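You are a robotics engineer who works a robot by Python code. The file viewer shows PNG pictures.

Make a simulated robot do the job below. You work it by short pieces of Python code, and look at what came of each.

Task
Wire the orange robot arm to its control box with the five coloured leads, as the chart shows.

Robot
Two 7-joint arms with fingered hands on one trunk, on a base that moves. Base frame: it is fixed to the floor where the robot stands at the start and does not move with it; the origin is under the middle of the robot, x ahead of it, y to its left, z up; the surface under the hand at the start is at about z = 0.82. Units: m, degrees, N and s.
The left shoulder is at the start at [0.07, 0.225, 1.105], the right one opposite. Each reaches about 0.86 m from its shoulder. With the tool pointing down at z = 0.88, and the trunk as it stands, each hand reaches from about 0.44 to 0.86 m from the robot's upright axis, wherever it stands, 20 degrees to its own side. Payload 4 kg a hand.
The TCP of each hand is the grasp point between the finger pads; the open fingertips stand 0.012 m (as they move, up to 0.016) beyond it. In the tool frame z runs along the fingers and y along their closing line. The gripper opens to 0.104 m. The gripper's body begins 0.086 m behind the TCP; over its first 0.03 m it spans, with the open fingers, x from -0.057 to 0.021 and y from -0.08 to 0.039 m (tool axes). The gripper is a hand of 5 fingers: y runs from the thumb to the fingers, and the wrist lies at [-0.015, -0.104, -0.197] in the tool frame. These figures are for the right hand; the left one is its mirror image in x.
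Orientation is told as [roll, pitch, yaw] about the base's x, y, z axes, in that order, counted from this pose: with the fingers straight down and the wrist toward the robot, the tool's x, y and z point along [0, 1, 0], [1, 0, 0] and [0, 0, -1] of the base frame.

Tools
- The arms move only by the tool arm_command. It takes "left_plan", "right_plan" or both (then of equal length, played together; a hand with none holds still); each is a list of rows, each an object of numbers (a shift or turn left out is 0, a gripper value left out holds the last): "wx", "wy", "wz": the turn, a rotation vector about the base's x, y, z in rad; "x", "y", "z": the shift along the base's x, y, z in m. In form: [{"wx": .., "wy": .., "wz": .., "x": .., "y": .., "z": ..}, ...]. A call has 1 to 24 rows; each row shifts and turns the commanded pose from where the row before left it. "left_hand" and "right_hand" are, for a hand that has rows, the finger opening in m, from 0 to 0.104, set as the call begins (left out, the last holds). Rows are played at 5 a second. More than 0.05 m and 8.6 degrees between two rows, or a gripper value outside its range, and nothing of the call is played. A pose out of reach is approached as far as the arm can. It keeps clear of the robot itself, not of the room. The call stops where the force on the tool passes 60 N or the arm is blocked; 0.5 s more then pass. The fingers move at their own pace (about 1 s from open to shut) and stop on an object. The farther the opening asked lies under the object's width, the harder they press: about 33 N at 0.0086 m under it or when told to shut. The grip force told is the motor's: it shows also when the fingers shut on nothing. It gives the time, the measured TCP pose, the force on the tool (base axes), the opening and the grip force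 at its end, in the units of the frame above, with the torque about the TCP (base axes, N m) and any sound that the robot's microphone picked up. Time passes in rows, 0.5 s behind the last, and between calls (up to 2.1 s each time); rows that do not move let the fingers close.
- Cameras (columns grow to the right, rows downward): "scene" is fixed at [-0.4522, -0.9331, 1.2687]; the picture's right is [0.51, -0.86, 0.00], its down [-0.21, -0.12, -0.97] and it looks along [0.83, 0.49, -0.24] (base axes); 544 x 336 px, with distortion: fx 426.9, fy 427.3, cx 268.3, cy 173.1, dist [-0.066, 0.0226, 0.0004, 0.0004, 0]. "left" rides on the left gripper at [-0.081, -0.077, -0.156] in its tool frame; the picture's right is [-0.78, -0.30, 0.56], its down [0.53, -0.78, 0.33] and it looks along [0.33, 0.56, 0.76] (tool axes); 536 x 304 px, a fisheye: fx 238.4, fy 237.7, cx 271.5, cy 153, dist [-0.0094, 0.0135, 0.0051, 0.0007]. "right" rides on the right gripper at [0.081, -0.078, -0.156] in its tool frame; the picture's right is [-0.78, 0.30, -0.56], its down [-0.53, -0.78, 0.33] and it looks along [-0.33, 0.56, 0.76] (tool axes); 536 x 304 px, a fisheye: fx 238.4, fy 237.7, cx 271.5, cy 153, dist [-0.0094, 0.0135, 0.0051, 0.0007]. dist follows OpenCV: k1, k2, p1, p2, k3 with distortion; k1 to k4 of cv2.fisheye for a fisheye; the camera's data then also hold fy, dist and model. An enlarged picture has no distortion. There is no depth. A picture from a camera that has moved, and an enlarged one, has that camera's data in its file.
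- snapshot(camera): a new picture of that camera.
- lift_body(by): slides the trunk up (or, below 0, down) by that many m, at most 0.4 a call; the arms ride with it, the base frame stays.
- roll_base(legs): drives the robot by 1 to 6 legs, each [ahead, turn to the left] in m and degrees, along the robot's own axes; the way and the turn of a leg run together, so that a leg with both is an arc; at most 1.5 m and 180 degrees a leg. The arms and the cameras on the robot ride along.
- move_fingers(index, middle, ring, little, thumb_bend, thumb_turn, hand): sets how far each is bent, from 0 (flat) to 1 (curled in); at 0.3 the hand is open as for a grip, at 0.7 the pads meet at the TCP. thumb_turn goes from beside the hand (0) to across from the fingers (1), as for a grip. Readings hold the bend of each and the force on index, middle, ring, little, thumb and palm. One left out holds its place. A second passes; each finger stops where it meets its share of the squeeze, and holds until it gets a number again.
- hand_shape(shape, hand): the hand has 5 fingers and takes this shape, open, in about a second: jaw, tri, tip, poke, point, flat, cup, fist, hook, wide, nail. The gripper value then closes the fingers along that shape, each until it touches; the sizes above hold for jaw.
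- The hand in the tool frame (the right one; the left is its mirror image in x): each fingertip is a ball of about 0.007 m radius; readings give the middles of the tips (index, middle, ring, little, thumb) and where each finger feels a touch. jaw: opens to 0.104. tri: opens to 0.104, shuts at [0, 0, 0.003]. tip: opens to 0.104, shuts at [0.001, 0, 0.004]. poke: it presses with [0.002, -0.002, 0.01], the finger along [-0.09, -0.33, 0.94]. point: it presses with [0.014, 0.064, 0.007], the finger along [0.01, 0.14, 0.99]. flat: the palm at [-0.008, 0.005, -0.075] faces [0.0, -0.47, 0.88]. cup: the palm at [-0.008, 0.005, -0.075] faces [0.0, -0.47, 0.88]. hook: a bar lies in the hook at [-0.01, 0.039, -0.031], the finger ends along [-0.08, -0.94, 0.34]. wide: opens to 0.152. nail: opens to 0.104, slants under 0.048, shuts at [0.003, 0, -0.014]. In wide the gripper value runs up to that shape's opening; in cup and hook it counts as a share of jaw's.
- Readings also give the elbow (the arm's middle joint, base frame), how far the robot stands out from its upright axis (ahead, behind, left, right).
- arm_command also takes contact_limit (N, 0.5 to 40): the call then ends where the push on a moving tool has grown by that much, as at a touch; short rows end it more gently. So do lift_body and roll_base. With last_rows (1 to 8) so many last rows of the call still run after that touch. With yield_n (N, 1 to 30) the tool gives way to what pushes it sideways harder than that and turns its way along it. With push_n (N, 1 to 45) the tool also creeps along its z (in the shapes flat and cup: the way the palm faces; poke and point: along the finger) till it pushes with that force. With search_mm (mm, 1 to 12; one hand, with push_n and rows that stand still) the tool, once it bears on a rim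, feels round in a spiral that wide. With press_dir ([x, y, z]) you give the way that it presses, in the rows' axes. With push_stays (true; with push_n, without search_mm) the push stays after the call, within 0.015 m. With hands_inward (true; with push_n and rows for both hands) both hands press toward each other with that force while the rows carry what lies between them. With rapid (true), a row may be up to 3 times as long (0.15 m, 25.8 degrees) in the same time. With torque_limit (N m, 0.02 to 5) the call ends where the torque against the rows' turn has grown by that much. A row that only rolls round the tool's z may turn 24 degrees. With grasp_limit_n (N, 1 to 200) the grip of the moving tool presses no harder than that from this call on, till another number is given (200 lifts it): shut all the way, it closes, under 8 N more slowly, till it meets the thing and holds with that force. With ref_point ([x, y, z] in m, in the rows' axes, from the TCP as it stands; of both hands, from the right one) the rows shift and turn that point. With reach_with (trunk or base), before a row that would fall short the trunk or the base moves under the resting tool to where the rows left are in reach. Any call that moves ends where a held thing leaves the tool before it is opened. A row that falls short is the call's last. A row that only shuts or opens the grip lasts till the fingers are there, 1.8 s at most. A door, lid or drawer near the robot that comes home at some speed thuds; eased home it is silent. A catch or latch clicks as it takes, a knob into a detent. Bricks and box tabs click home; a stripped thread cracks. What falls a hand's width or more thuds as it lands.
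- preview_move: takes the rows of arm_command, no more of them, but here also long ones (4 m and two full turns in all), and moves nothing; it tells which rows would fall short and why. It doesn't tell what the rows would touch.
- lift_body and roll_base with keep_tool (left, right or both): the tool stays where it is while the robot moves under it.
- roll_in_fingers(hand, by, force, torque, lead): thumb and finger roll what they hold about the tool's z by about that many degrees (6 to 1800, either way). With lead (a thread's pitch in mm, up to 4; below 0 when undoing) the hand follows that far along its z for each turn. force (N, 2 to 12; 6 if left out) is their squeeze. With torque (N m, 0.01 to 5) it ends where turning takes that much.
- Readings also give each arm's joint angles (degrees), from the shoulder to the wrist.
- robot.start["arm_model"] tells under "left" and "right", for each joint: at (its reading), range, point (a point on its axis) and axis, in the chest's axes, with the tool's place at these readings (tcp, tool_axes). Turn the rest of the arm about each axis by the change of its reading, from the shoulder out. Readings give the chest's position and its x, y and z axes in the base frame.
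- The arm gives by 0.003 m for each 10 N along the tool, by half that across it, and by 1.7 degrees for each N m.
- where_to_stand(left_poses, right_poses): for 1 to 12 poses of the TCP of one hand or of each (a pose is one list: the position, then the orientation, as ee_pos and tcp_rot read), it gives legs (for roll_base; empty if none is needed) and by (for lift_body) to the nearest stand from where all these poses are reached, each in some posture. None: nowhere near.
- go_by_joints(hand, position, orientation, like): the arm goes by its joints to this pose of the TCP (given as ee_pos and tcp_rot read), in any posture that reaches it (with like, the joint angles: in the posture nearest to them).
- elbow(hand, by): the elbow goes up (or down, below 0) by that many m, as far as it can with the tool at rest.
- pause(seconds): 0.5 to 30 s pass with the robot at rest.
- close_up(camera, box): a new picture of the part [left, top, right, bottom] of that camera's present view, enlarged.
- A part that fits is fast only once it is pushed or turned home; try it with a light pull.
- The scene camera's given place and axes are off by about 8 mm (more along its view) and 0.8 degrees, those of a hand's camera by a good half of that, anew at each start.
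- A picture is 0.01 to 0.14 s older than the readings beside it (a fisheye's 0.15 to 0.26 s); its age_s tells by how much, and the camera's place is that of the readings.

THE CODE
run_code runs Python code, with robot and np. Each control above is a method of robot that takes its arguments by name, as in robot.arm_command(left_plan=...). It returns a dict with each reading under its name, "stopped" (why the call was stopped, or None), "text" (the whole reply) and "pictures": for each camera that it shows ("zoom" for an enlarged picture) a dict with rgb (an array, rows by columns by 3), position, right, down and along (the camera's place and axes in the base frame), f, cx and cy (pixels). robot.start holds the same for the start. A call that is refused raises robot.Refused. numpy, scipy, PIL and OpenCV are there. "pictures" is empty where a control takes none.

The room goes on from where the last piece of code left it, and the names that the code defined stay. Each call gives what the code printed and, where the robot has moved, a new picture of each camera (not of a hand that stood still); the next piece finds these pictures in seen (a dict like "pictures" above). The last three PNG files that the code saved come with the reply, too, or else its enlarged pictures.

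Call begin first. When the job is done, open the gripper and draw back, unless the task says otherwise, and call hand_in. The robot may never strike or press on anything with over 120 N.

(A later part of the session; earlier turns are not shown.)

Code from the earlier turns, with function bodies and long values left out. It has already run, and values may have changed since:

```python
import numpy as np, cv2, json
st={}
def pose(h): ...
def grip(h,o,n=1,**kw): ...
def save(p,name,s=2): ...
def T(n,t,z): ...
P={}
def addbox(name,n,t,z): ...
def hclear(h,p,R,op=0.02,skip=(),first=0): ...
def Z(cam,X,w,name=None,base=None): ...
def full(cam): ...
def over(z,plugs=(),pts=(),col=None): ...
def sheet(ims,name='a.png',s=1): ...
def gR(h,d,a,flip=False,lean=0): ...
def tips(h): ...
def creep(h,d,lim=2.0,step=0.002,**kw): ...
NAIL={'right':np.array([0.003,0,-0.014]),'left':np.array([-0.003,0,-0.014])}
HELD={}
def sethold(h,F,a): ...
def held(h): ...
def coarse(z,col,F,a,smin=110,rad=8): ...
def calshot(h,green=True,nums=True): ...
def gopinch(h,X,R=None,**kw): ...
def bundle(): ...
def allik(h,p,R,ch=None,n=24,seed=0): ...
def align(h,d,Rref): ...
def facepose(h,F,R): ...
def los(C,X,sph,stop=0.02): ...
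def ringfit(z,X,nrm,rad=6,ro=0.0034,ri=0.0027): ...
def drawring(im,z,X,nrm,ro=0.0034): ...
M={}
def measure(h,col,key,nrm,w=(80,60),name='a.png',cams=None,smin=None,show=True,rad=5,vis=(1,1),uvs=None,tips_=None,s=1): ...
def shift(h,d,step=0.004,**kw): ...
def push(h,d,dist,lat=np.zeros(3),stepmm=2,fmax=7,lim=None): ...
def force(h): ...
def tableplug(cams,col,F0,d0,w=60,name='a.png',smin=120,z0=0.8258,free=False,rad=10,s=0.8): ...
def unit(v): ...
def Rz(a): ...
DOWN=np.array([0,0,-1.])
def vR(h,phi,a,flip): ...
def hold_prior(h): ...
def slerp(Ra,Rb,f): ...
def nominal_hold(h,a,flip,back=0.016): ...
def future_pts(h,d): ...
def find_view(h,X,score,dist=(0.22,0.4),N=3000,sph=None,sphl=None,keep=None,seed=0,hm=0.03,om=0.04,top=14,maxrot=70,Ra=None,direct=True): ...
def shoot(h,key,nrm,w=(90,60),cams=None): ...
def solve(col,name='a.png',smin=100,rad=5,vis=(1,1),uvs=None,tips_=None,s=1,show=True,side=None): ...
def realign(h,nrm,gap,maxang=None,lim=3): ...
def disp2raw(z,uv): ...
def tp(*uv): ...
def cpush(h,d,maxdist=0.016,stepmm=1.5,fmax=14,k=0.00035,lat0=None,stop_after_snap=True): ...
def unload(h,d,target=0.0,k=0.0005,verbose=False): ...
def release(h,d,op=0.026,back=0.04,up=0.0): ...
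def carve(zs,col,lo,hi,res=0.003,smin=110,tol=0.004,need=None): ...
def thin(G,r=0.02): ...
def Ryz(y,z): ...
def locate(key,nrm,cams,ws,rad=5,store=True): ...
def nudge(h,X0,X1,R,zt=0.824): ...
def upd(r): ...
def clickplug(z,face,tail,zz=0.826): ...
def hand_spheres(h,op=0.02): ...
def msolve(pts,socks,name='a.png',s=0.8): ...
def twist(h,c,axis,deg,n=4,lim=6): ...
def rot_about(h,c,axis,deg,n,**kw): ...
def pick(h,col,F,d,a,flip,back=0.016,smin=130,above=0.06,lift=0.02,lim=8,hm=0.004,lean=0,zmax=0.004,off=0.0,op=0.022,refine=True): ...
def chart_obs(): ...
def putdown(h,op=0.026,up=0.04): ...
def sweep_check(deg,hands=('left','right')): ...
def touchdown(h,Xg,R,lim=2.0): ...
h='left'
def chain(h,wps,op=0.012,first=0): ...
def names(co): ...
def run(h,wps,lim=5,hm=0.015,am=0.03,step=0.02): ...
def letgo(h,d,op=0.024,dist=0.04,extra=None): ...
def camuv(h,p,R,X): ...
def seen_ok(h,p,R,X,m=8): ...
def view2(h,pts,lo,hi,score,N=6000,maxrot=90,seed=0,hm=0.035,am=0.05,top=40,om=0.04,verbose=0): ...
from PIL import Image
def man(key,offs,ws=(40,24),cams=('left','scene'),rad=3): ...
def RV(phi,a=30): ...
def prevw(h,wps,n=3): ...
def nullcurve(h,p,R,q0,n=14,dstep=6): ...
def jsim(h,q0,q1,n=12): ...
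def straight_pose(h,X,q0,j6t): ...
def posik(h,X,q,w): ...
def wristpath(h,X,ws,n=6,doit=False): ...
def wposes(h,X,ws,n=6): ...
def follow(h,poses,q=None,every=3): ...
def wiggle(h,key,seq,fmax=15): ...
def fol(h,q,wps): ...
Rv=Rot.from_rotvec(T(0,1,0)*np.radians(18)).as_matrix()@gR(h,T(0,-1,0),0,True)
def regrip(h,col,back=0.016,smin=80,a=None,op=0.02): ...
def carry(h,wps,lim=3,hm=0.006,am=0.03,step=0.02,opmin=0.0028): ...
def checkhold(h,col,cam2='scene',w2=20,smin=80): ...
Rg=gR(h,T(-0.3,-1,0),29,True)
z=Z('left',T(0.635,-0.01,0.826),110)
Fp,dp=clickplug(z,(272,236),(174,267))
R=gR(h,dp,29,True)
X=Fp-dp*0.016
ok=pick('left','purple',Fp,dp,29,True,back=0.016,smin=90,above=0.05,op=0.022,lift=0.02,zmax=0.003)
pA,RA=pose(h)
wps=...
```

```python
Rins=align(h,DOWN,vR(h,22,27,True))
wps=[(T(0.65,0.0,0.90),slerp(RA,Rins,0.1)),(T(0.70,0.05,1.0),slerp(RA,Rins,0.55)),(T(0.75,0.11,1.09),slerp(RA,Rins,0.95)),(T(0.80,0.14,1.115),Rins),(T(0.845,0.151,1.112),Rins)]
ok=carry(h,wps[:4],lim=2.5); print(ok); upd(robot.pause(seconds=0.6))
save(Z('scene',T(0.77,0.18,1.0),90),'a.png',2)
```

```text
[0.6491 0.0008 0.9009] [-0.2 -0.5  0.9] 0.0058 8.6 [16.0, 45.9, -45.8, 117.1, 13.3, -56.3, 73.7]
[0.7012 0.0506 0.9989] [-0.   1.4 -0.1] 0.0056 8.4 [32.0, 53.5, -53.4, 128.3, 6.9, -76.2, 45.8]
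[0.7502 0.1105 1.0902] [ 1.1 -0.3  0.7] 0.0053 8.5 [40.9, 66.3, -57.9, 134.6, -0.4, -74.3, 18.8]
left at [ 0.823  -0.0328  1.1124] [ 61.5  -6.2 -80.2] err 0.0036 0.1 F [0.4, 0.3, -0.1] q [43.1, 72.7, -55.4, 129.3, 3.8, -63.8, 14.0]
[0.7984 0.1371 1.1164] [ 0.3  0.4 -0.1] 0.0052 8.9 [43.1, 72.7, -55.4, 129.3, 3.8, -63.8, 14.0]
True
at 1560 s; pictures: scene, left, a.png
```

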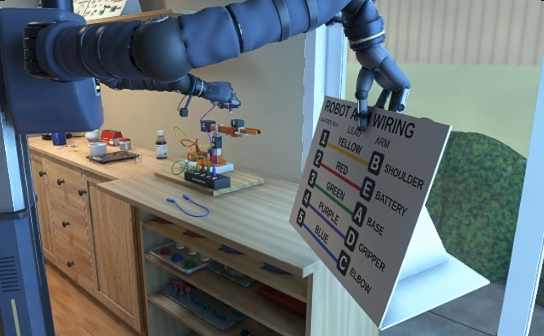

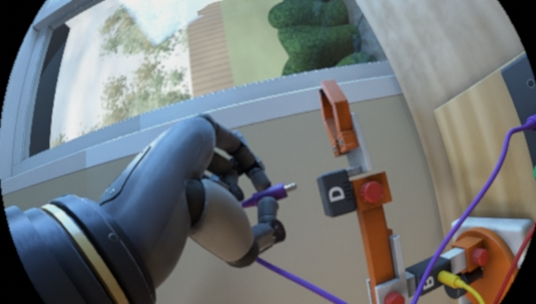

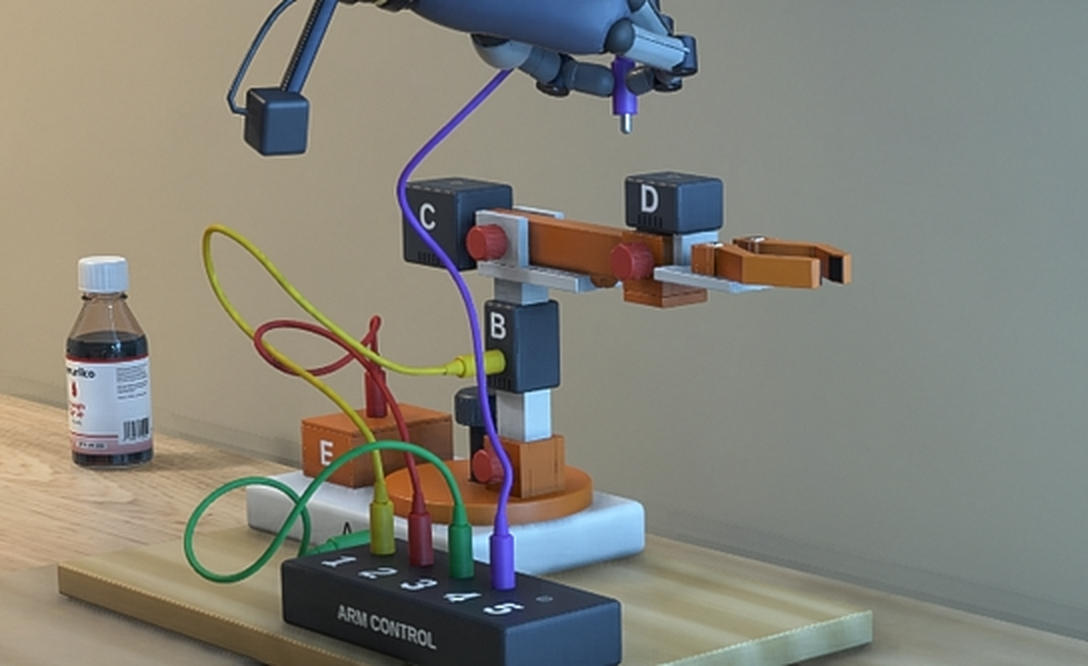

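```python
ok=carry(h,wps[4:],lim=2.5,step=0.012); upd(robot.pause(seconds=0.6))
shoot(h,'D',DOWN,w=(80,24),cams=['left','scene']); solve('purple',smin=80,rad=2);
```

```text
[0.8466 0.1524 1.1112] [ 0.7 -0.   0.9] 0.0052 8.4 [43.9, 73.2, -54.5, 120.4, 6.2, -54.7, 11.8]
held F [-0.0139 -0.0035  0.001 ] a [-0.8556 -0.0808  0.5113] tilt 30.8 side -4.6 back 17.0 off [4.  0.5 6.8]
ring [9.6, 4.6] dP [-0.9  0.1  0.1] e [-0.5  0.2  0.   0.5] n [200, 85] res [ 0.1 -0.  -0.  -0.1]
tip gap 21.1 mm lat [-8.1 -4.9  0. ] a [ 0.0483 -0.0099 -0.9988] ang 2.8
at 1563 s; pictures: scene, left, a.png
```

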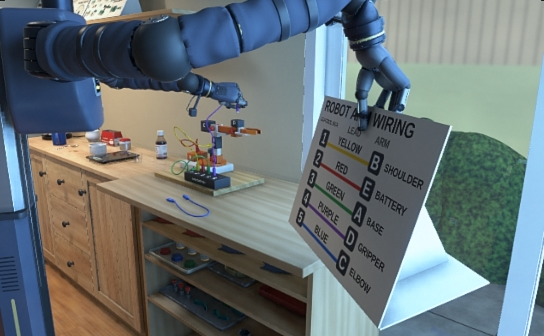

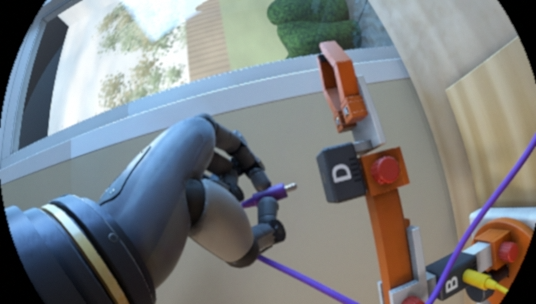

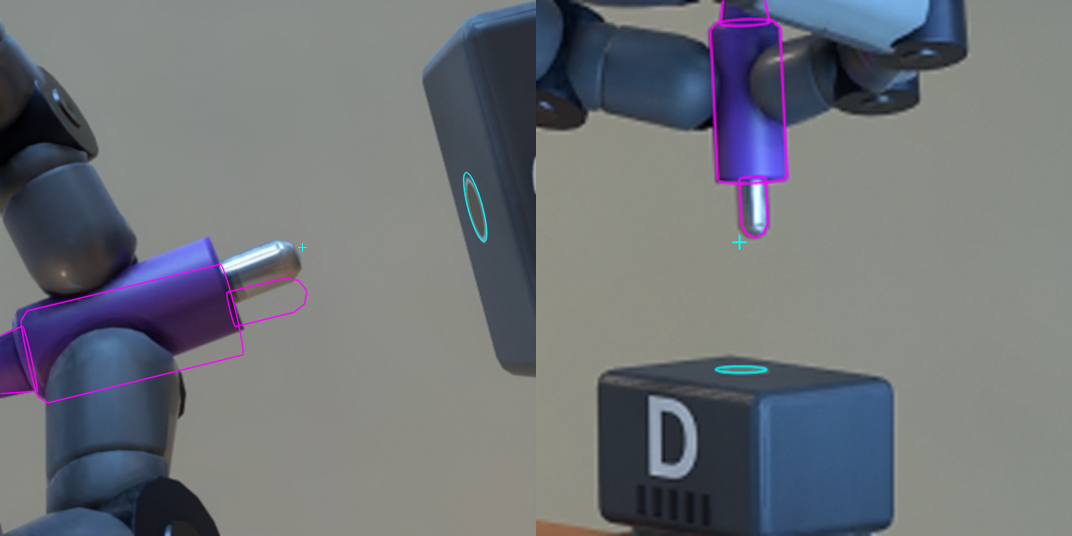

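```python
HELD[h]=(np.array([-0.0155,-0.001,-0.004]),unit([-0.88,0.0,0.47]))
msolve([[((301,256),0.0098),((226.5,283.5),0.0),((26,352),None)],[((219,238),0.0098),((216,181),0.0),((210,24),None)]],['auto',(205,369)],s=1)
im=cv2.resize(M['raw'][1]['rgb'][:,106:439],(536,536),interpolation=cv2.INTER_CUBIC)[300:440,100:320]; Image.fromarray(im).resize((880,560),Image.BICUBIC).save('b.png')
```

```text
held F [-0.0155 -0.0013 -0.0016] a [-0.9142 -0.0323  0.4039] tilt 23.8 side -1.9 back 16.4 off [2.7 1.9 6.3]
res [-0.3 -0.   0.4  0.1  0.1 -0.2 -0.3  0.3  0.3  0.1]
tip gap 21.3 mm lat [-4.2 -0.9  0. ] a [-0.0471 -0.1004 -0.9938] ang 6.4
at 1563 s; pictures: a.png, b.png
```

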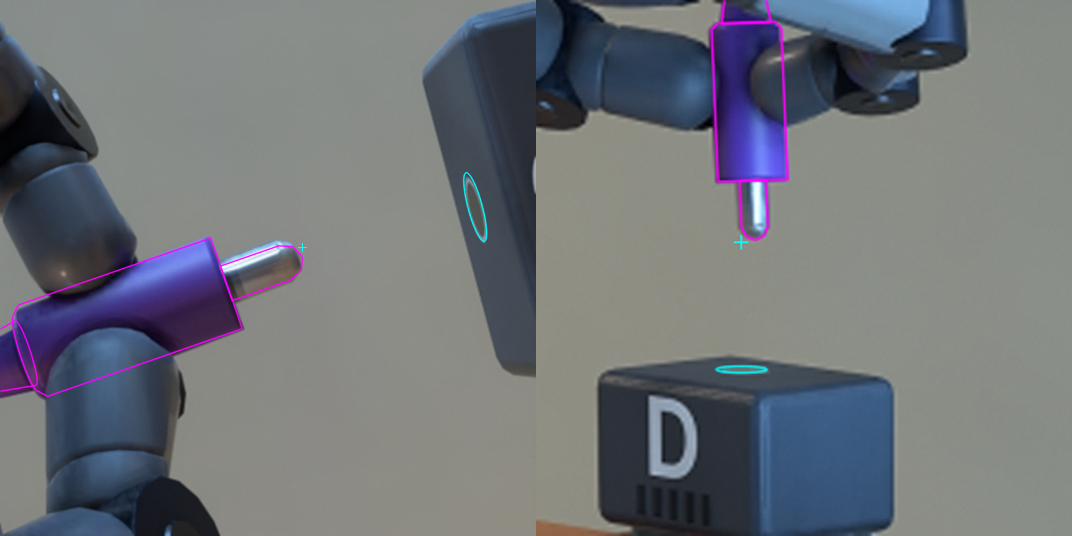

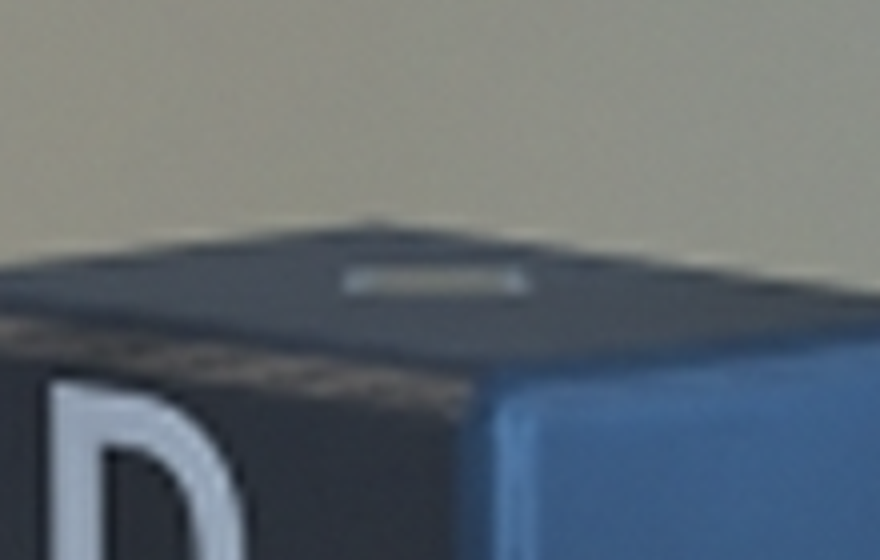

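```python
def show2(h,key,name='a.png',ov=False):
    F0,a0=held(h)
    ims=[drawring(over(z,[(F0,a0)]),z,P[key],DOWN) if ov else z['rgb'] for z in M['raw']]
    sheet([cv2.resize(i[:,106:439],(536,536),interpolation=cv2.INTER_CUBIC) if i.shape[0]<400 else i for i in ims],name,1)
msolve([[((301,256),0.0098),((226.5,283.5),0.0),((26,352),None)],[((219,238),0.0098),((216,181),0.0),((210,24),None)]],['auto',(209,370)],name='b.png',s=0.5)
realign(h,DOWN,0.008); upd(robot.pause(seconds=0.7))
shoot(h,'D',DOWN,w=(80,24),cams=['left','scene']); show2(h,'D')
```

```text
held F [-0.0158 -0.0016 -0.0023] a [-0.9144 -0.0324  0.4035] tilt 23.8 side -1.9 back 16.3 off [2.4 1.5 5.6]
res [-0.3  0.1  0.4  0.3  0.1 -0.2 -0.5  0.3  0.1  0.1]
tip gap 21.4 mm lat [-3.3 -0.9  0. ] a [-0.0475 -0.1005 -0.9938] ang 6.4
clear now/inserted (0.0249, 'Dm', 7) (0.0073, 'Dm', 7)
at 1564 s; pictures: scene, left, b.png, a.png
```

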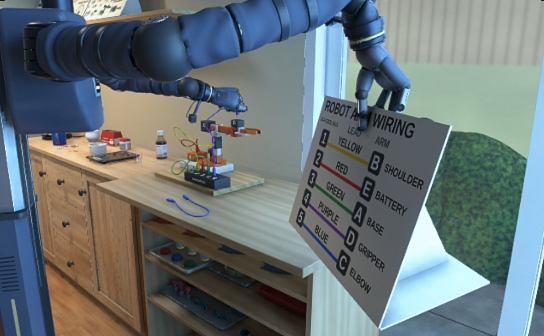

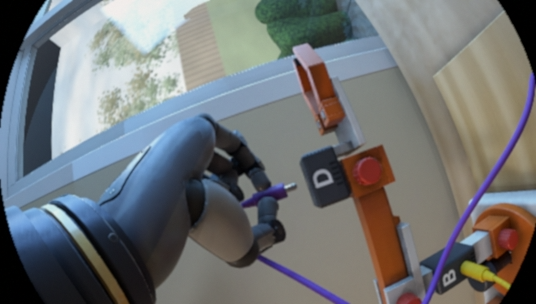

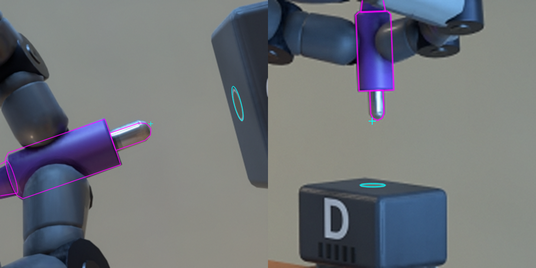

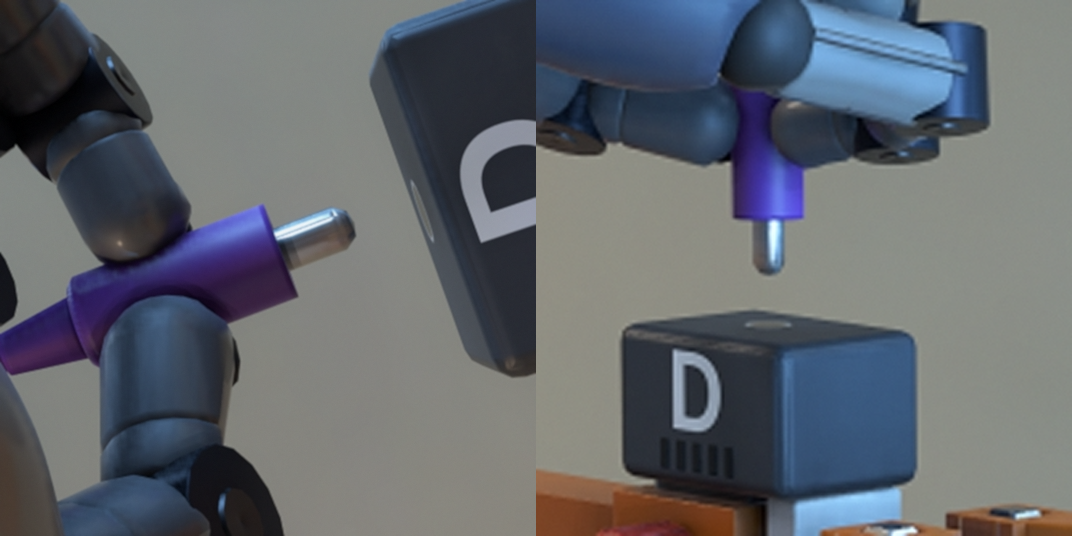

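```python
msolve([[((354,225),0.0098),((280,251),0.0),((82,319),None)],[((232.5,275),0.0098),((232.5,219),0.0),((233,165),None)]],[(423,211),(233,325)],name='b.png',s=0.7)
if np.linalg.norm(M['lat'])<0.002:
    shift(h,DOWN*0.005+M['lat']*0.8,step=0.002,contact_limit=3)
    sn=cpush(h,DOWN,maxdist=0.026,stepmm=1.5,fmax=13); print(sn)
    shoot(h,'D',DOWN,w=(80,24),cams=['left','scene']); show2(h,'D')
```

```text
held F [-0.0167 -0.0007 -0.0018] a [-0.9175 -0.0383  0.3958] tilt 23.3 side -2.2 back 17.2 off [2.4 2.6 5.9]
res [-0.1 -0.3  0.1  0.1  0.  -0.  -0.3  0.1  0.5  0.1]
tip gap 8.4 mm lat [1. 1. 0.] a [-0.0176 -0.0015 -0.9998] ang 1.0
2.3 mm  F -0.1 lat [-0.2 -0.1  0. ] gf 8.6 [7.7, 0.0, 0.1, 0.0, 7.0, 0.1]  []
3.8 mm  F -0.4 lat [0.1 0.1 0. ] gf 8.7 [7.8, 0.0, 0.1, 0.0, 7.1, 0.1]  []
4.9 mm  F 0.5 lat [ 0.8 -0.4  0. ] gf 8.9 [8.3, 0.1, 0.0, 0.0, 7.4, 0.1]  []
6.6 mm  F 1.6 lat [0.7 0.  0. ] gf 9.3 [17.4, 0.0, 0.0, 0.0, 16.9, 0.0]  []
8.2 mm  F 3.3 lat [0.5 0.3 0. ] gf 18.9 [18.5, 0.0, 0.1, 0.0, 17.8, 0.0]  []
6.8 mm  F 4.0 lat [0.2 0.9 0. ] gf 19.1 [18.3, 0.1, 0.1, 0.0, 18.3, 0.0]  []
9.8 mm  F 6.2 lat [0.2 0.2 0. ] gf 19.3 [19.1, 0.0, 0.0, 0.0, 18.5, 0.0]  []
10.2 mm  F 7.7 lat [-0.   0.6  0. ] gf 19.0 [19.1, 0.0, 0.1, 0.0, 18.2, 0.0]  []
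10.2 mm  F 7.9 lat [ 0.2 -0.1  0. ] gf 18.6 [18.8, 0.0, 0.0, 0.0, 18.4, 0.0]  []
11.1 mm  F 9.4 lat [ 0.2 -0.   0. ] gf 19.1 [19.4, 0.0, 0.0, 0.1, 19.1, 0.0]  []
11.9 mm  F 9.9 lat [-0.   0.4  0. ] gf 18.9 [19.0, 0.0, 0.1, 0.0, 19.3, 0.1]  []
14.8 mm  F 8.3 lat [-0.7  0.7  0. ] gf 19.0 [19.0, 0.0, 0.0, 0.0, 19.5, 0.0]  ['heard: snap']
15.2 mm  F 8.8 lat [ 0.5 -0.7  0. ] gf 18.9 [19.4, 0.0, 0.0, 0.0, 18.6, 0.0]  []
15.4 mm  F 10.6 lat [-0.4  1.   0. ] gf 19.3 [19.0, 0.1, 0.1, 0.0, 19.8, 0.0]  []
16.4 mm  F 13.4 lat [ 0.4 -0.5  0. ] gf 19.1 [20.4, 0.0, 0.0, 0.0, 20.1, 0.1]  []
True
at 1585 s; pictures: scene, left, b.png, a.png
```

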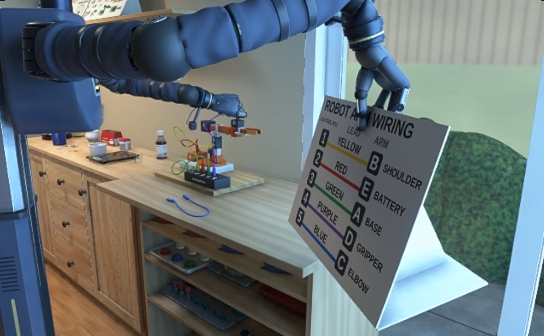

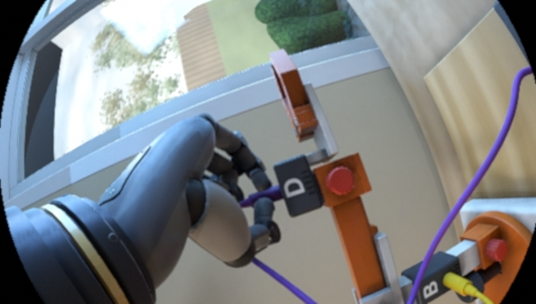

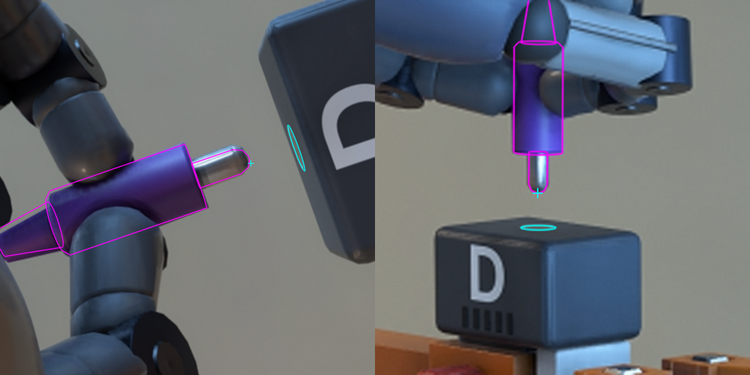

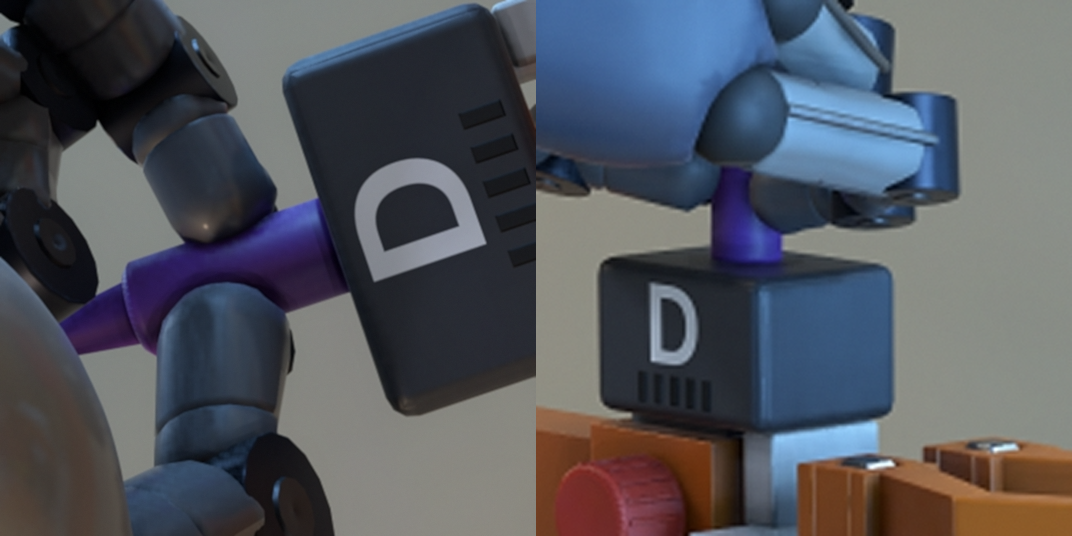

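```python
letgo(h,DOWN,op=0.025,dist=0.055,extra=T(0,-0.008,0))
upd(robot.pause(seconds=0.5))
z1=Z('left',P['D']+[0,0,0.025],130); z2=Z('scene',T(0.79,0.18,1.04),70)
sheet([z1['rgb'],cv2.resize(z2['rgb'],None,fx=1.6,fy=1.6,interpolation=cv2.INTER_CUBIC)],'a.png',1)
```

```text
F [-1.2 -0.6  1.2] p [0.8554 0.1539 1.0753]
open F [0.3 0.1 0.2] [0.0, 0.0, 0.0, 0.0, 0.0, 0.1]
back None [0.796  0.1237 1.0985] [0.3, 0.1, 0.3]
at 1596 s; pictures: scene, left, a.png
```

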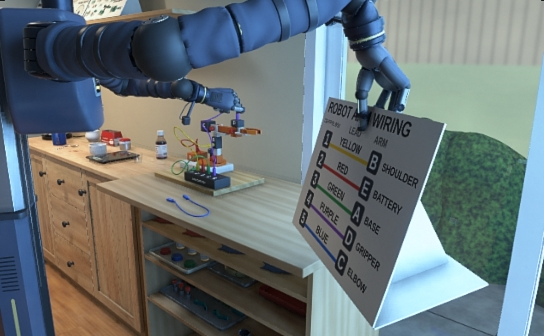

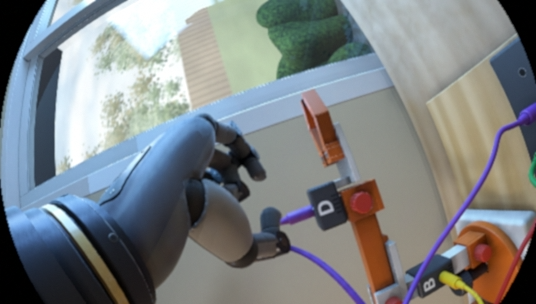

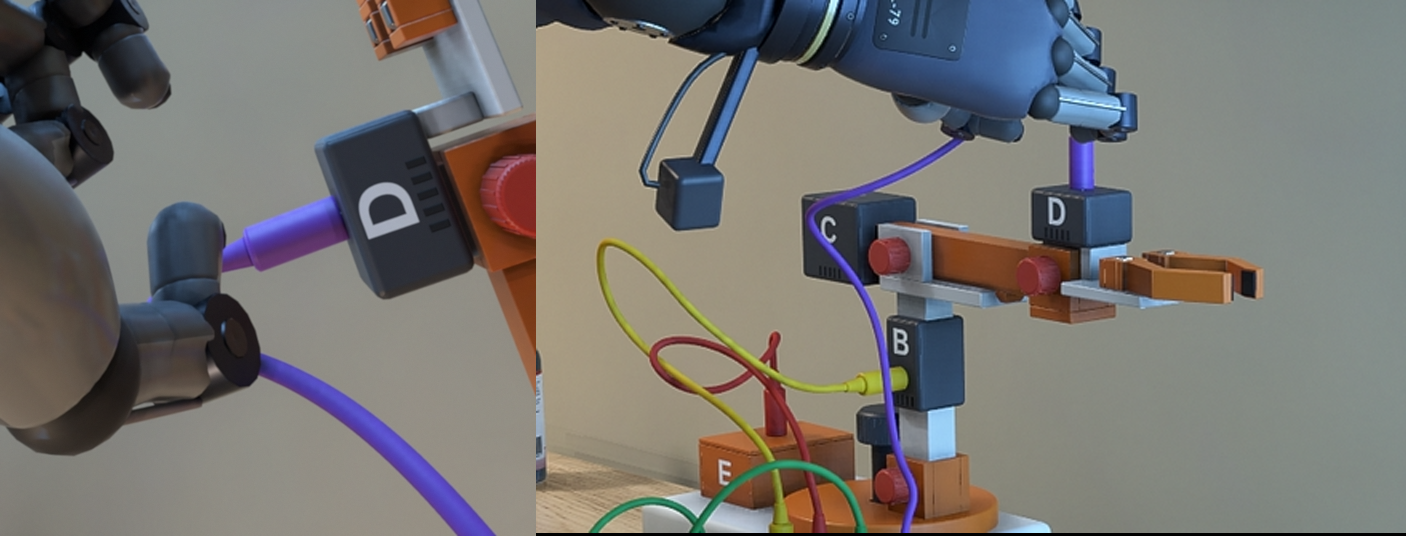

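```python
addbox('pD',(0.84,0.853),(0.145,0.16),(1.06,1.13)); addbox('pur1',(0.72,0.79),(0.14,0.215),(0.93,1.04)); addbox('pur2',(0.76,0.85),(0.15,0.25),(1.03,1.13)); addbox('grn',(0.66,0.73),(0.18,0.36),(0.872,0.95))
pA,RA=pose(h)
wps=[(T(0.75,0.07,1.10),RA),(T(0.65,0.05,1.02),slerp(RA,Rv,0.5)),(T(0.57,0.12,0.93),Rv)]
chain(h,wps,op=0.025)
```

```text
[0.75 0.07 1.1 ] {'hand': (-0.0076, 'pur2', 7), 'arm': (0.1185, 'yl1', 6), 'oth': 0.33, 'ik': 0.0, 'q': array([ 45.,  55., -61., 131.,  -6., -83.,   6.])}
[0.65 0.05 1.02] {'hand': (0.0499, 'pur1', 7), 'arm': (0.0856, 'yl1', 6), 'oth': 0.33, 'ik': 0.0001, 'q': array([  26.,   27.,  -43.,  129.,  -10., -115.,   25.])}
[0.57 0.12 0.93] {'hand': (0.0404, 'grn', 15), 'arm': (0.0978, 'table', 6), 'oth': 0.33, 'ik': 0.0001, 'q': array([  -6.,    6.,   -5.,  135.,   -7., -113.,   33.])}
at 1596 s; pictures: none, as the robot has not moved
```

```python
Rb=gR(h,T(0,-1,0),5,True,-5)
print(run(h,[(T(0.75,0.07,1.10),RA)],lim=2.5,hm=-0.03), run(h,[(T(0.66,0.04,1.02),slerp(RA,Rb,0.5)),(T(0.56,0.17,0.93),Rb)],lim=2.5,step=0.03))
upd(robot.pause(seconds=0.6)); pl=full('left'); save(pl,'left.png',2); save(Z('scene',T(0.72,0.2,0.97),110),'a.png',2)
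```

```text
[0.7496 0.0679 1.1004] [-0.5 -0.7  0.3] 0.0254 0.1 [45.6, 55.2, -62.2, 131.4, -5.9, -83.2, 6.0]
[0.6597 0.0409 1.022 ] [ 0.3  0.5 -0.5] 0.0254 0.0 [32.5, 34.4, -53.8, 129.6, -7.5, -109.5, 38.7]
NOT MOVED: left hand would fall short: row 1 (row 1: joint 4 at its end (1 is at the shoulder); short by 0.011 m and 3.0 degrees; the last pose is in reach with the trunk moved by 0.05 m; with reach_with the robot looks for a place from which the rows are in reach)
[0.6597 0.0409 1.022 ] [ 0.3  0.5 -0.5] 0.0254 0.0 [32.5, 34.4, -53.8, 129.6, -7.5, -109.5, 38.7]
True False
at 1605 s; pictures: scene, left, left.png, a.png
```

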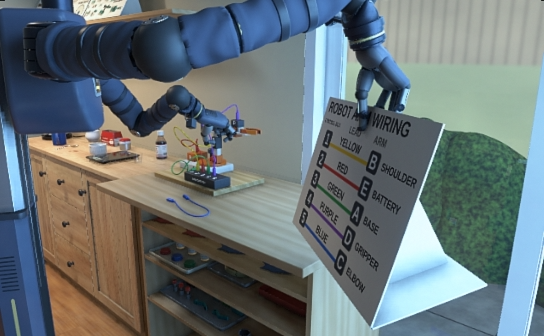

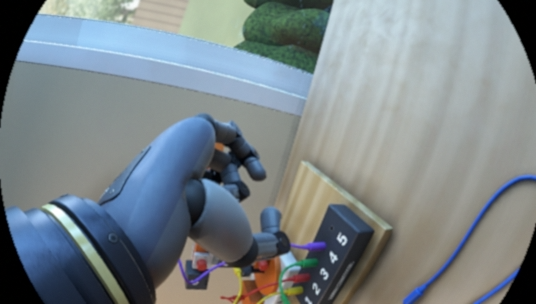

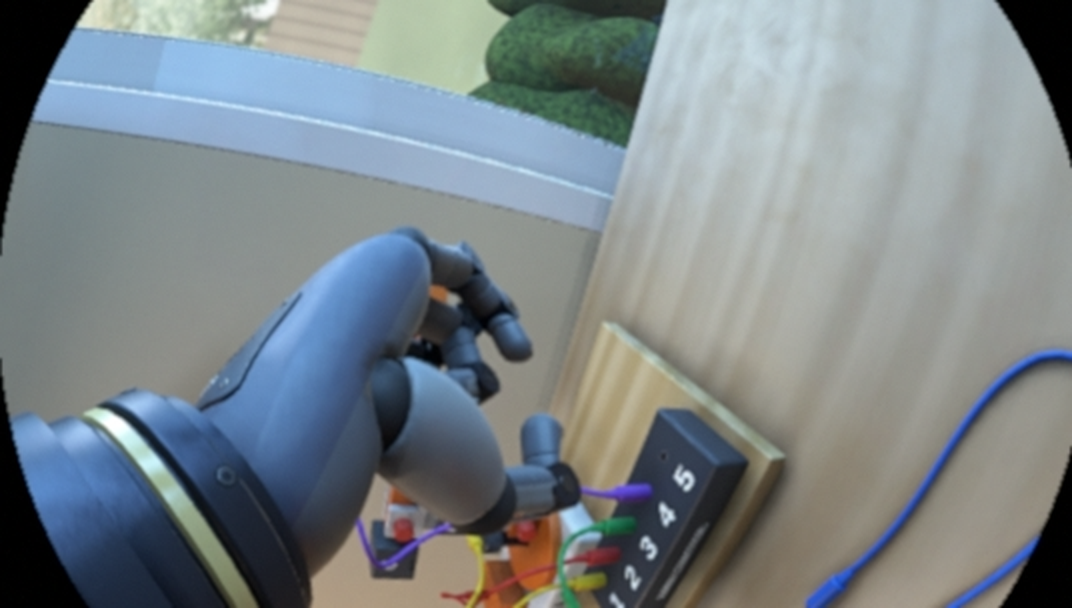

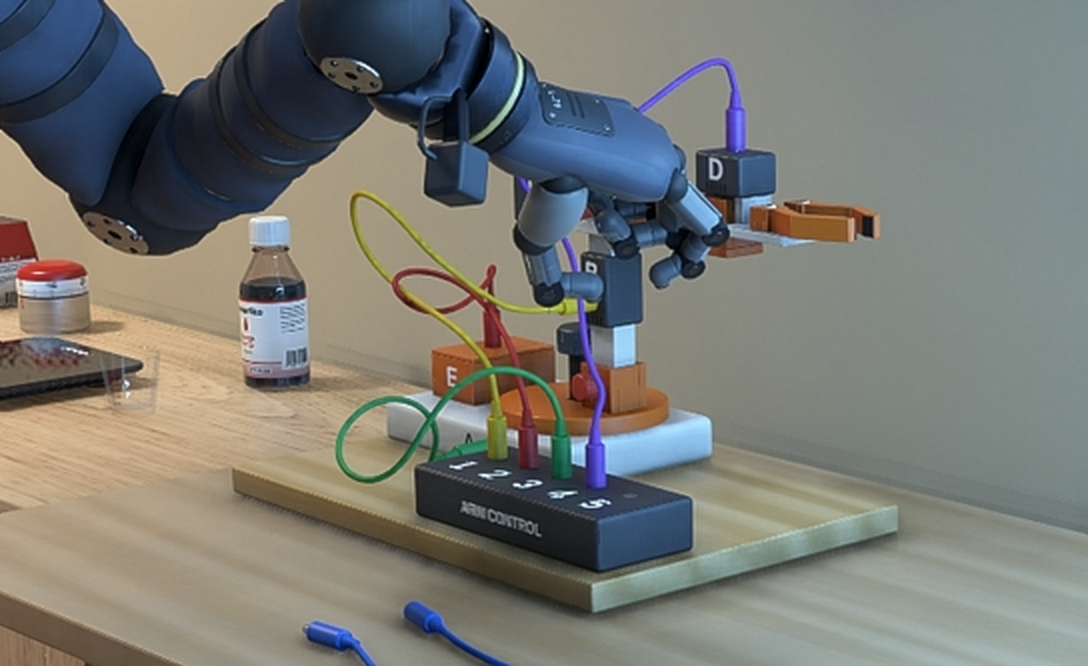

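```python
zb=Z('scene',T(0.56,0.14,0.826),40); save(zb,'a.png',2)
Fb=T(0.588,0.15,0.8258); db=T(0,1,0)
Rp=gR(h,db,28,True); X=Fb-db*0.016
for s in allik(h,X-Rp@NAIL[h],Rp,n=30)[:6]: print(s)
print(hclear(h,X-Rp@NAIL[h],Rp,0.022,skip=('table',)))
pA,RA=pose(h)
wps=[(T(0.62,0.03,0.96),Rz(-10)@Rv),(T(0.58,0.05,0.93),Rz(-70)@Rv),(T(0.58,0.08,0.92),Rz(-130)@Rv),(T(0.58,0.11,0.90),slerp(Rz(-175)@Rv,Rp,0.3)),(X+[0,0,0.04],Rp),(X+[0,0,0.002],Rp)]
chain(h,wps,op=0.022,first=8)
```

```text
(0.7249387321622933, array([  70.,   31., -117.,   74.,  113.,  -84., -102.]), (0.0102, 'pur1', 13))
(0.027858858815218213, array([  69.,   31., -115.,   74.,  112.,  -85., -102.]), (0.0099, 'pur1', 13))
(-1.6616115487694252, array([  71.,   30., -119.,   74.,  115.,  -83., -103.]), (0.0107, 'pur1', 13))
(-2.4215562323737707, array([  65.,   32., -109.,   74.,  108.,  -88., -101.]), (0.0096, 'pur1', 13))
(-7.229944762255574, array([ 58.,  34., -96.,  74.,  99., -95., -99.]), (0.0114, 'pur1', 13))
(-10.662900373991421, array([  52.,   34.,  -85.,   74.,   92., -101.,  -99.]), (0.0148, 'pur1', 13))
(0.0212, 'pur1', 21)
[0.62 0.03 0.96] {'hand': (0.0711, 'pur1', 16), 'arm': (0.0922, 'grn', 6), 'oth': 0.33, 'ik': 0.0, 'q': array([  21.,   23.,  -28.,  121.,   18., -114.,   55.])}
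[0.58 0.05 0.93] {'hand': (0.0738, 'pur1', 16), 'arm': (0.1149, 'grn', 6), 'oth': 0.33, 'ik': 0.0002, 'q': array([ 18.,  38., -34., 123.,  42., -92.,   8.])}
[0.58 0.08 0.92] {'hand': (0.0869, 'pur1', 20), 'arm': (0.0923, 'pur1', 15), 'oth': 0.33, 'ik': 0.0, 'q': array([ 26.,  45., -42., 116.,  66., -89., -50.])}
[0.58 0.11 0.9 ] {'hand': (0.0689, 'pur1', 20), 'arm': (0.0641, 'pur1', 15), 'oth': 0.33, 'ik': 0.0, 'q': array([  35.,   42.,  -53.,  105.,   76., -104.,  -91.])}
[0.588  0.134  0.8658] {'hand': (0.0213, 'pur1', 21), 'arm': (0.0212, 'pur1', 13), 'oth': 0.33, 'ik': 0.0, 'q': array([  42.,   34.,  -63.,   81.,   82., -115.,  -95.])}
[0.588  0.134  0.8278] {'hand': (0.0056, 'table', 15), 'arm': (0.0227, 'pur1', 13), 'oth': 0.33, 'ik': 0.0, 'q': array([  40.,   31.,  -65.,   75.,   79., -111., -100.])}
at 1605 s; pictures: a.png
```

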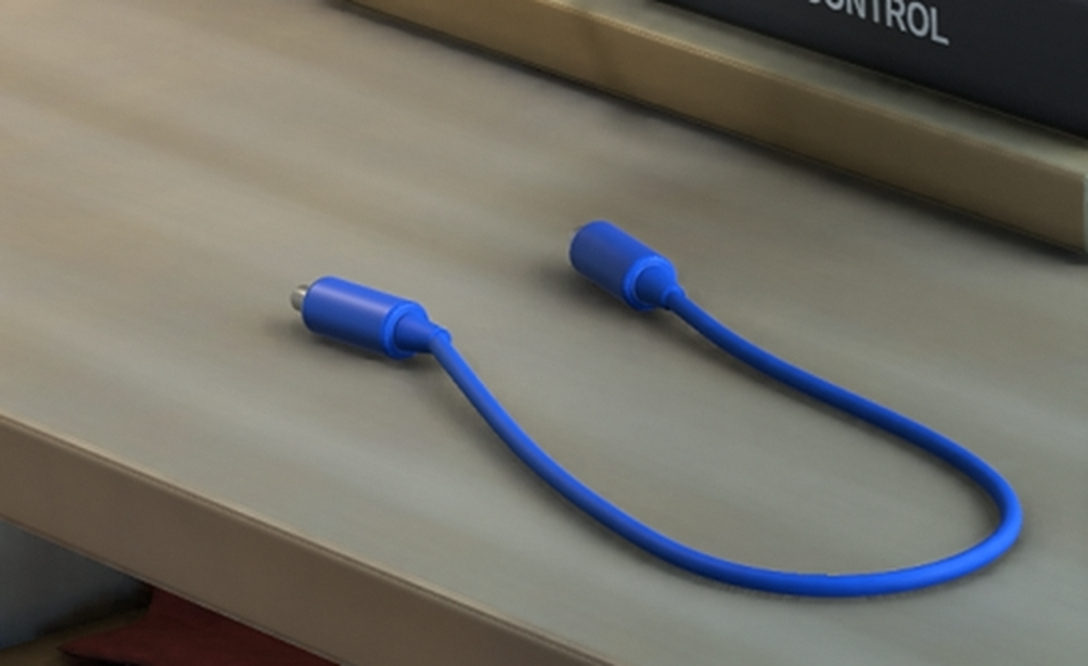

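```python
Fb,db=clickplug(zb,(316/2,302/2),(398/2,332/2)); Fb2,db2=clickplug(zb,(588/2,245/2),(648/2,284/2))
Rp=gR(h,db,28,True); X=Fb-db*0.016
wps=[(T(0.62,0.03,0.96),Rz(-10)@Rv),(T(0.58,0.06,0.93),Rz(-70)@Rv),(T(0.55,0.10,0.92),Rz(-130)@Rv),(T(0.54,0.13,0.90),slerp(Rz(-160)@Rv,Rp,0.5)),(X+[0,0,0.05],Rp),(X+[0,0,0.002],Rp)]
chain(h,wps,op=0.022,first=8)
```

```text
click [0.5244 0.153  0.826 ] [-0.0116  0.9999  0.    ] len 0.028
click [0.5855 0.1454 0.826 ] [ 0.2335  0.9724 -0.    ] len 0.031
[0.62 0.03 0.96] {'hand': (0.0711, 'pur1', 16), 'arm': (0.0922, 'grn', 6), 'oth': 0.33, 'ik': 0.0, 'q': array([  21.,   23.,  -28.,  121.,   18., -114.,   55.])}
[0.58 0.06 0.93] {'hand': (0.0731, 'pur1', 16), 'arm': (0.1151, 'grn', 6), 'oth': 0.33, 'ik': 0.0002, 'q': array([ 17.,  39., -32., 124.,  43., -91.,   7.])}
[0.55 0.1  0.92] {'hand': (0.0968, 'grn', 8), 'arm': (0.114, 'pur1', 16), 'oth': 0.33, 'ik': 0.0, 'q': array([ 21.,  48., -40., 123.,  65., -88., -48.])}
[0.54 0.13 0.9 ] {'hand': (0.0762, 'pur1', 20), 'arm': (0.0759, 'pur1', 15), 'oth': 0.33, 'ik': 0.0, 'q': array([  30.,   43.,  -51.,  109.,   78., -106.,  -80.])}
[0.5246 0.137  0.876 ] {'hand': (0.0538, 'table', 15), 'arm': (0.067, 'pur1', 14), 'oth': 0.33, 'ik': 0.0, 'q': array([  34.,   35.,  -60.,   95.,   82., -115.,  -84.])}
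[0.5246 0.137  0.828 ] {'hand': (0.0058, 'table', 15), 'arm': (0.0454, 'grn', 12), 'oth': 0.33, 'ik': 0.0, 'q': array([  33.,   33.,  -62.,   88.,   78., -111.,  -90.])}
at 1605 s; pictures: none, as the robot has not moved
```

```python
wps=[(T(0.62,0.04,0.96),Rz(-20)@Rv),(T(0.58,0.06,0.93),Rz(-70)@Rv),(T(0.55,0.10,0.92),Rz(-130)@Rv),(T(0.535,0.125,0.90),slerp(Rz(-165)@Rv,Rp,0.5))]
ok=run(h,wps,lim=2.5,step=0.03)
if ok:
    r=upd(robot.elbow(hand='left',by=0.07)); print(st['left_elbow'],st['left_joint angles'])
    chain(h,[(X+[0,0,0.05],Rp),(X+[0,0,0.002],Rp)],op=0.022,first=8)
    upd(robot.pause(seconds=0.5)); z=Z('left',T(0.55,0.135,0.826),110); save(z,'a.png',1)
```

```text
[0.6207 0.0392 0.958 ] [-0.6  0.4 -0.9] 0.0254 0.1 [20.8, 28.8, -29.5, 121.6, 24.4, -108.3, 49.0]
[0.5805 0.0604 0.9303] [-0.2  0.3 -0.1] 0.0254 0.2 [18.1, 40.5, -34.3, 123.5, 43.4, -90.0, 8.3]
[0.5494 0.1014 0.9202] [-0.   0.6 -0.2] 0.0254 0.2 [22.8, 49.4, -42.6, 122.5, 66.3, -86.5, -47.2]
[0.5338 0.1252 0.9   ] [0.9 0.4 0.3] 0.0254 0.2 [35.2, 43.8, -58.2, 109.6, 80.2, -102.6, -79.4]
[0.6775, 0.2341, 1.1675] [58.0, 48.7, -87.3, 109.7, 91.6, -85.6, -77.9]
[0.5246 0.137  0.876 ] {'hand': (0.0538, 'table', 15), 'arm': (0.0532, 'pur1', 13), 'oth': 0.33, 'ik': 0.0, 'q': array([ 57.,  40., -91.,  95.,  99., -96., -84.])}
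[0.5246 0.137  0.828 ] {'hand': (0.0058, 'table', 15), 'arm': (0.0515, 'pur1', 13), 'oth': 0.33, 'ik': 0.0, 'q': array([ 53.,  37., -93.,  88.,  96., -93., -89.])}
at 1618 s; pictures: scene, left, a.png
```

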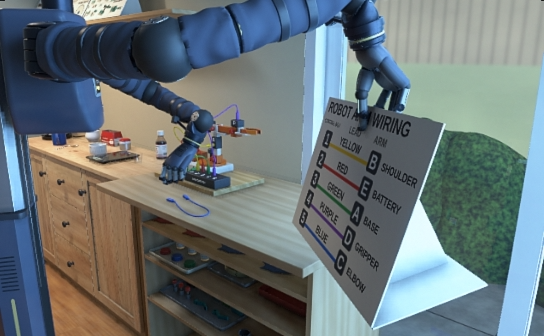

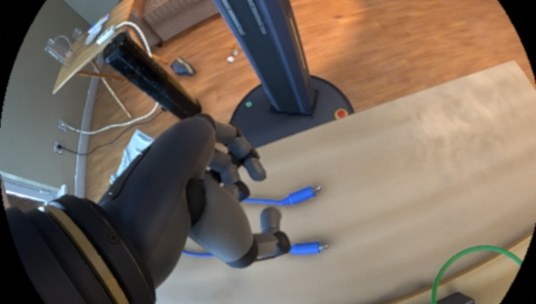

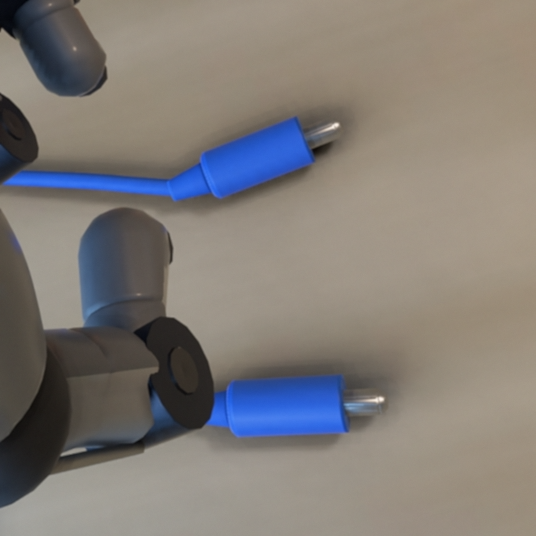

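```python
Fb,db=clickplug(z,(305,141),(208,175)); Fb2,db2=clickplug(z,(345,404),(230,408))
Fb,db=tableplug(['left'],'blue',Fb,db,w=60,smin=120,name=None); db=unit([db[0],db[1],0])
Rp=gR(h,db,29,True); X=Fb-db*0.016
chain(h,[(X+[0,0,0.05],Rp),(X+[0,0,0.002],Rp)],op=0.022,first=8)
ok=pick('left','blue',Fb,db,29,True,back=0.016,smin=120,above=0.05,op=0.022,lift=0.02,zmax=0.003)
print(ok)
if ok: checkhold(h,'blue',smin=120)
```

```text
click [0.5304 0.1568 0.826 ] [-0.0339  0.9994  0.    ] len 0.025
click [0.5885 0.1472 0.826 ] [0.2036 0.9791 0.    ] len 0.026
blue F [0.5298 0.1571 0.8253] a [-0.0718  0.9968 -0.0359] n [304] sh []
[0.5309 0.1412 0.8753] {'hand': (0.0521, 'table', 15), 'arm': (0.0449, 'pur1', 13), 'oth': 0.33, 'ik': 0.0, 'q': array([ 56.,  41., -91.,  94., 100., -96., -83.])}
[0.5309 0.1412 0.8273] {'hand': (0.0041, 'table', 15), 'arm': (0.043, 'pur1', 13), 'oth': 0.33, 'ik': 0.0, 'q': array([ 53.,  38., -92.,  86.,  97., -93., -88.])}
refined [ 0.3  0.9 -0. ] [-0.0728  0.9972 -0.0166] [248] arm (0.0434, 'pur1', 13)
STOPPED stopped in row 6 (left hand): the force on the tool changed by as much as was asked; the commanded pose now lies on the row's line, as far along as the tool got
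tips z [0.8277, 0.8306] pinch [0.5288 0.1431 0.8289] [0.2, 0.0, 0.1, 0.0, 0.4, 0.1] [None, None, None, None, [0.0026, -0.0203, -0.007]]
too high, not closing
False
at 1624 s; pictures: scene, left, a.png
```

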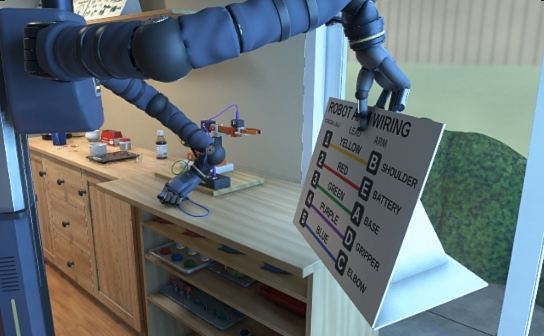

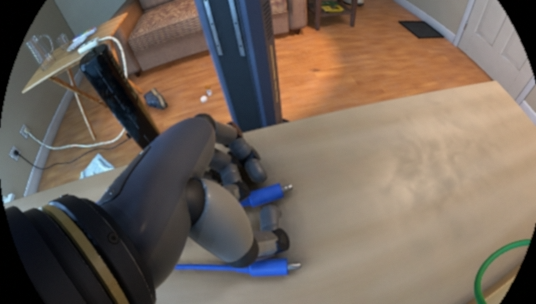

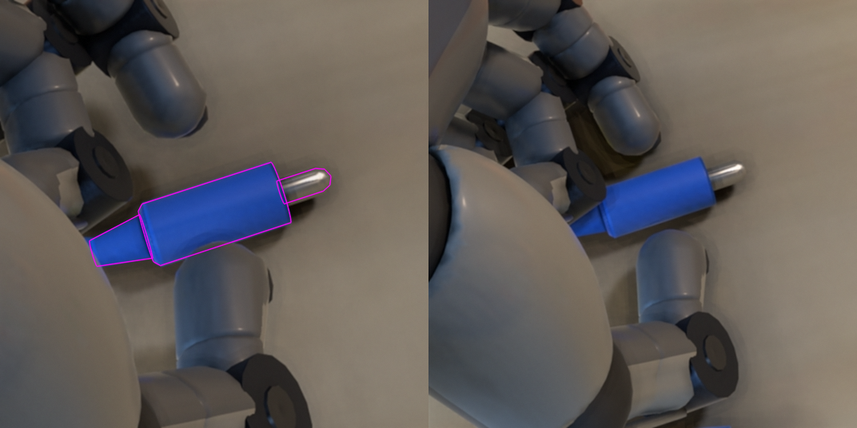

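```python
shift(h,-db*0.0015+[0,0,0.0005],step=0.002)
creep(h,[0,0,-0.003],2.0,0.001)
grip(h,0.0,n=3,grasp_limit_n=8); print(tips(h)); shift(h,[0,0,0.02],step=0.005); nominal_hold(h,27,True,0.015)
checkhold(h,'blue',smin=120)
```

```text
STOPPED stopped in row 3 (left hand): the force on the tool changed by as much as was asked; the commanded pose now lies on the row's line, as far along as the tool got
op 0.0061 gf 8.2 idx [-0.0043  0.0082 -0.0141] th [-0.0025 -0.0126 -0.0149] ff [5.1, 0.1, 0.0, 0.0, 4.7, 0.0]
op 0.0039 gf 8.5 idx [-0.0039  0.0083 -0.0131] th [-0.0018 -0.0125 -0.0147] ff [8.5, 0.1, 0.0, 0.0, 7.6, 0.0]
held F [-0.0137 -0.0026 -0.0009] a [-0.8841 -0.0565  0.4639] tilt 27.6 side -3.2 back 15.7 off [3.  0.4 5.7]
[260, 0] [[-0.  0.]
 [-0. -0.]]
at 1630 s; pictures: scene, left, b.png
```

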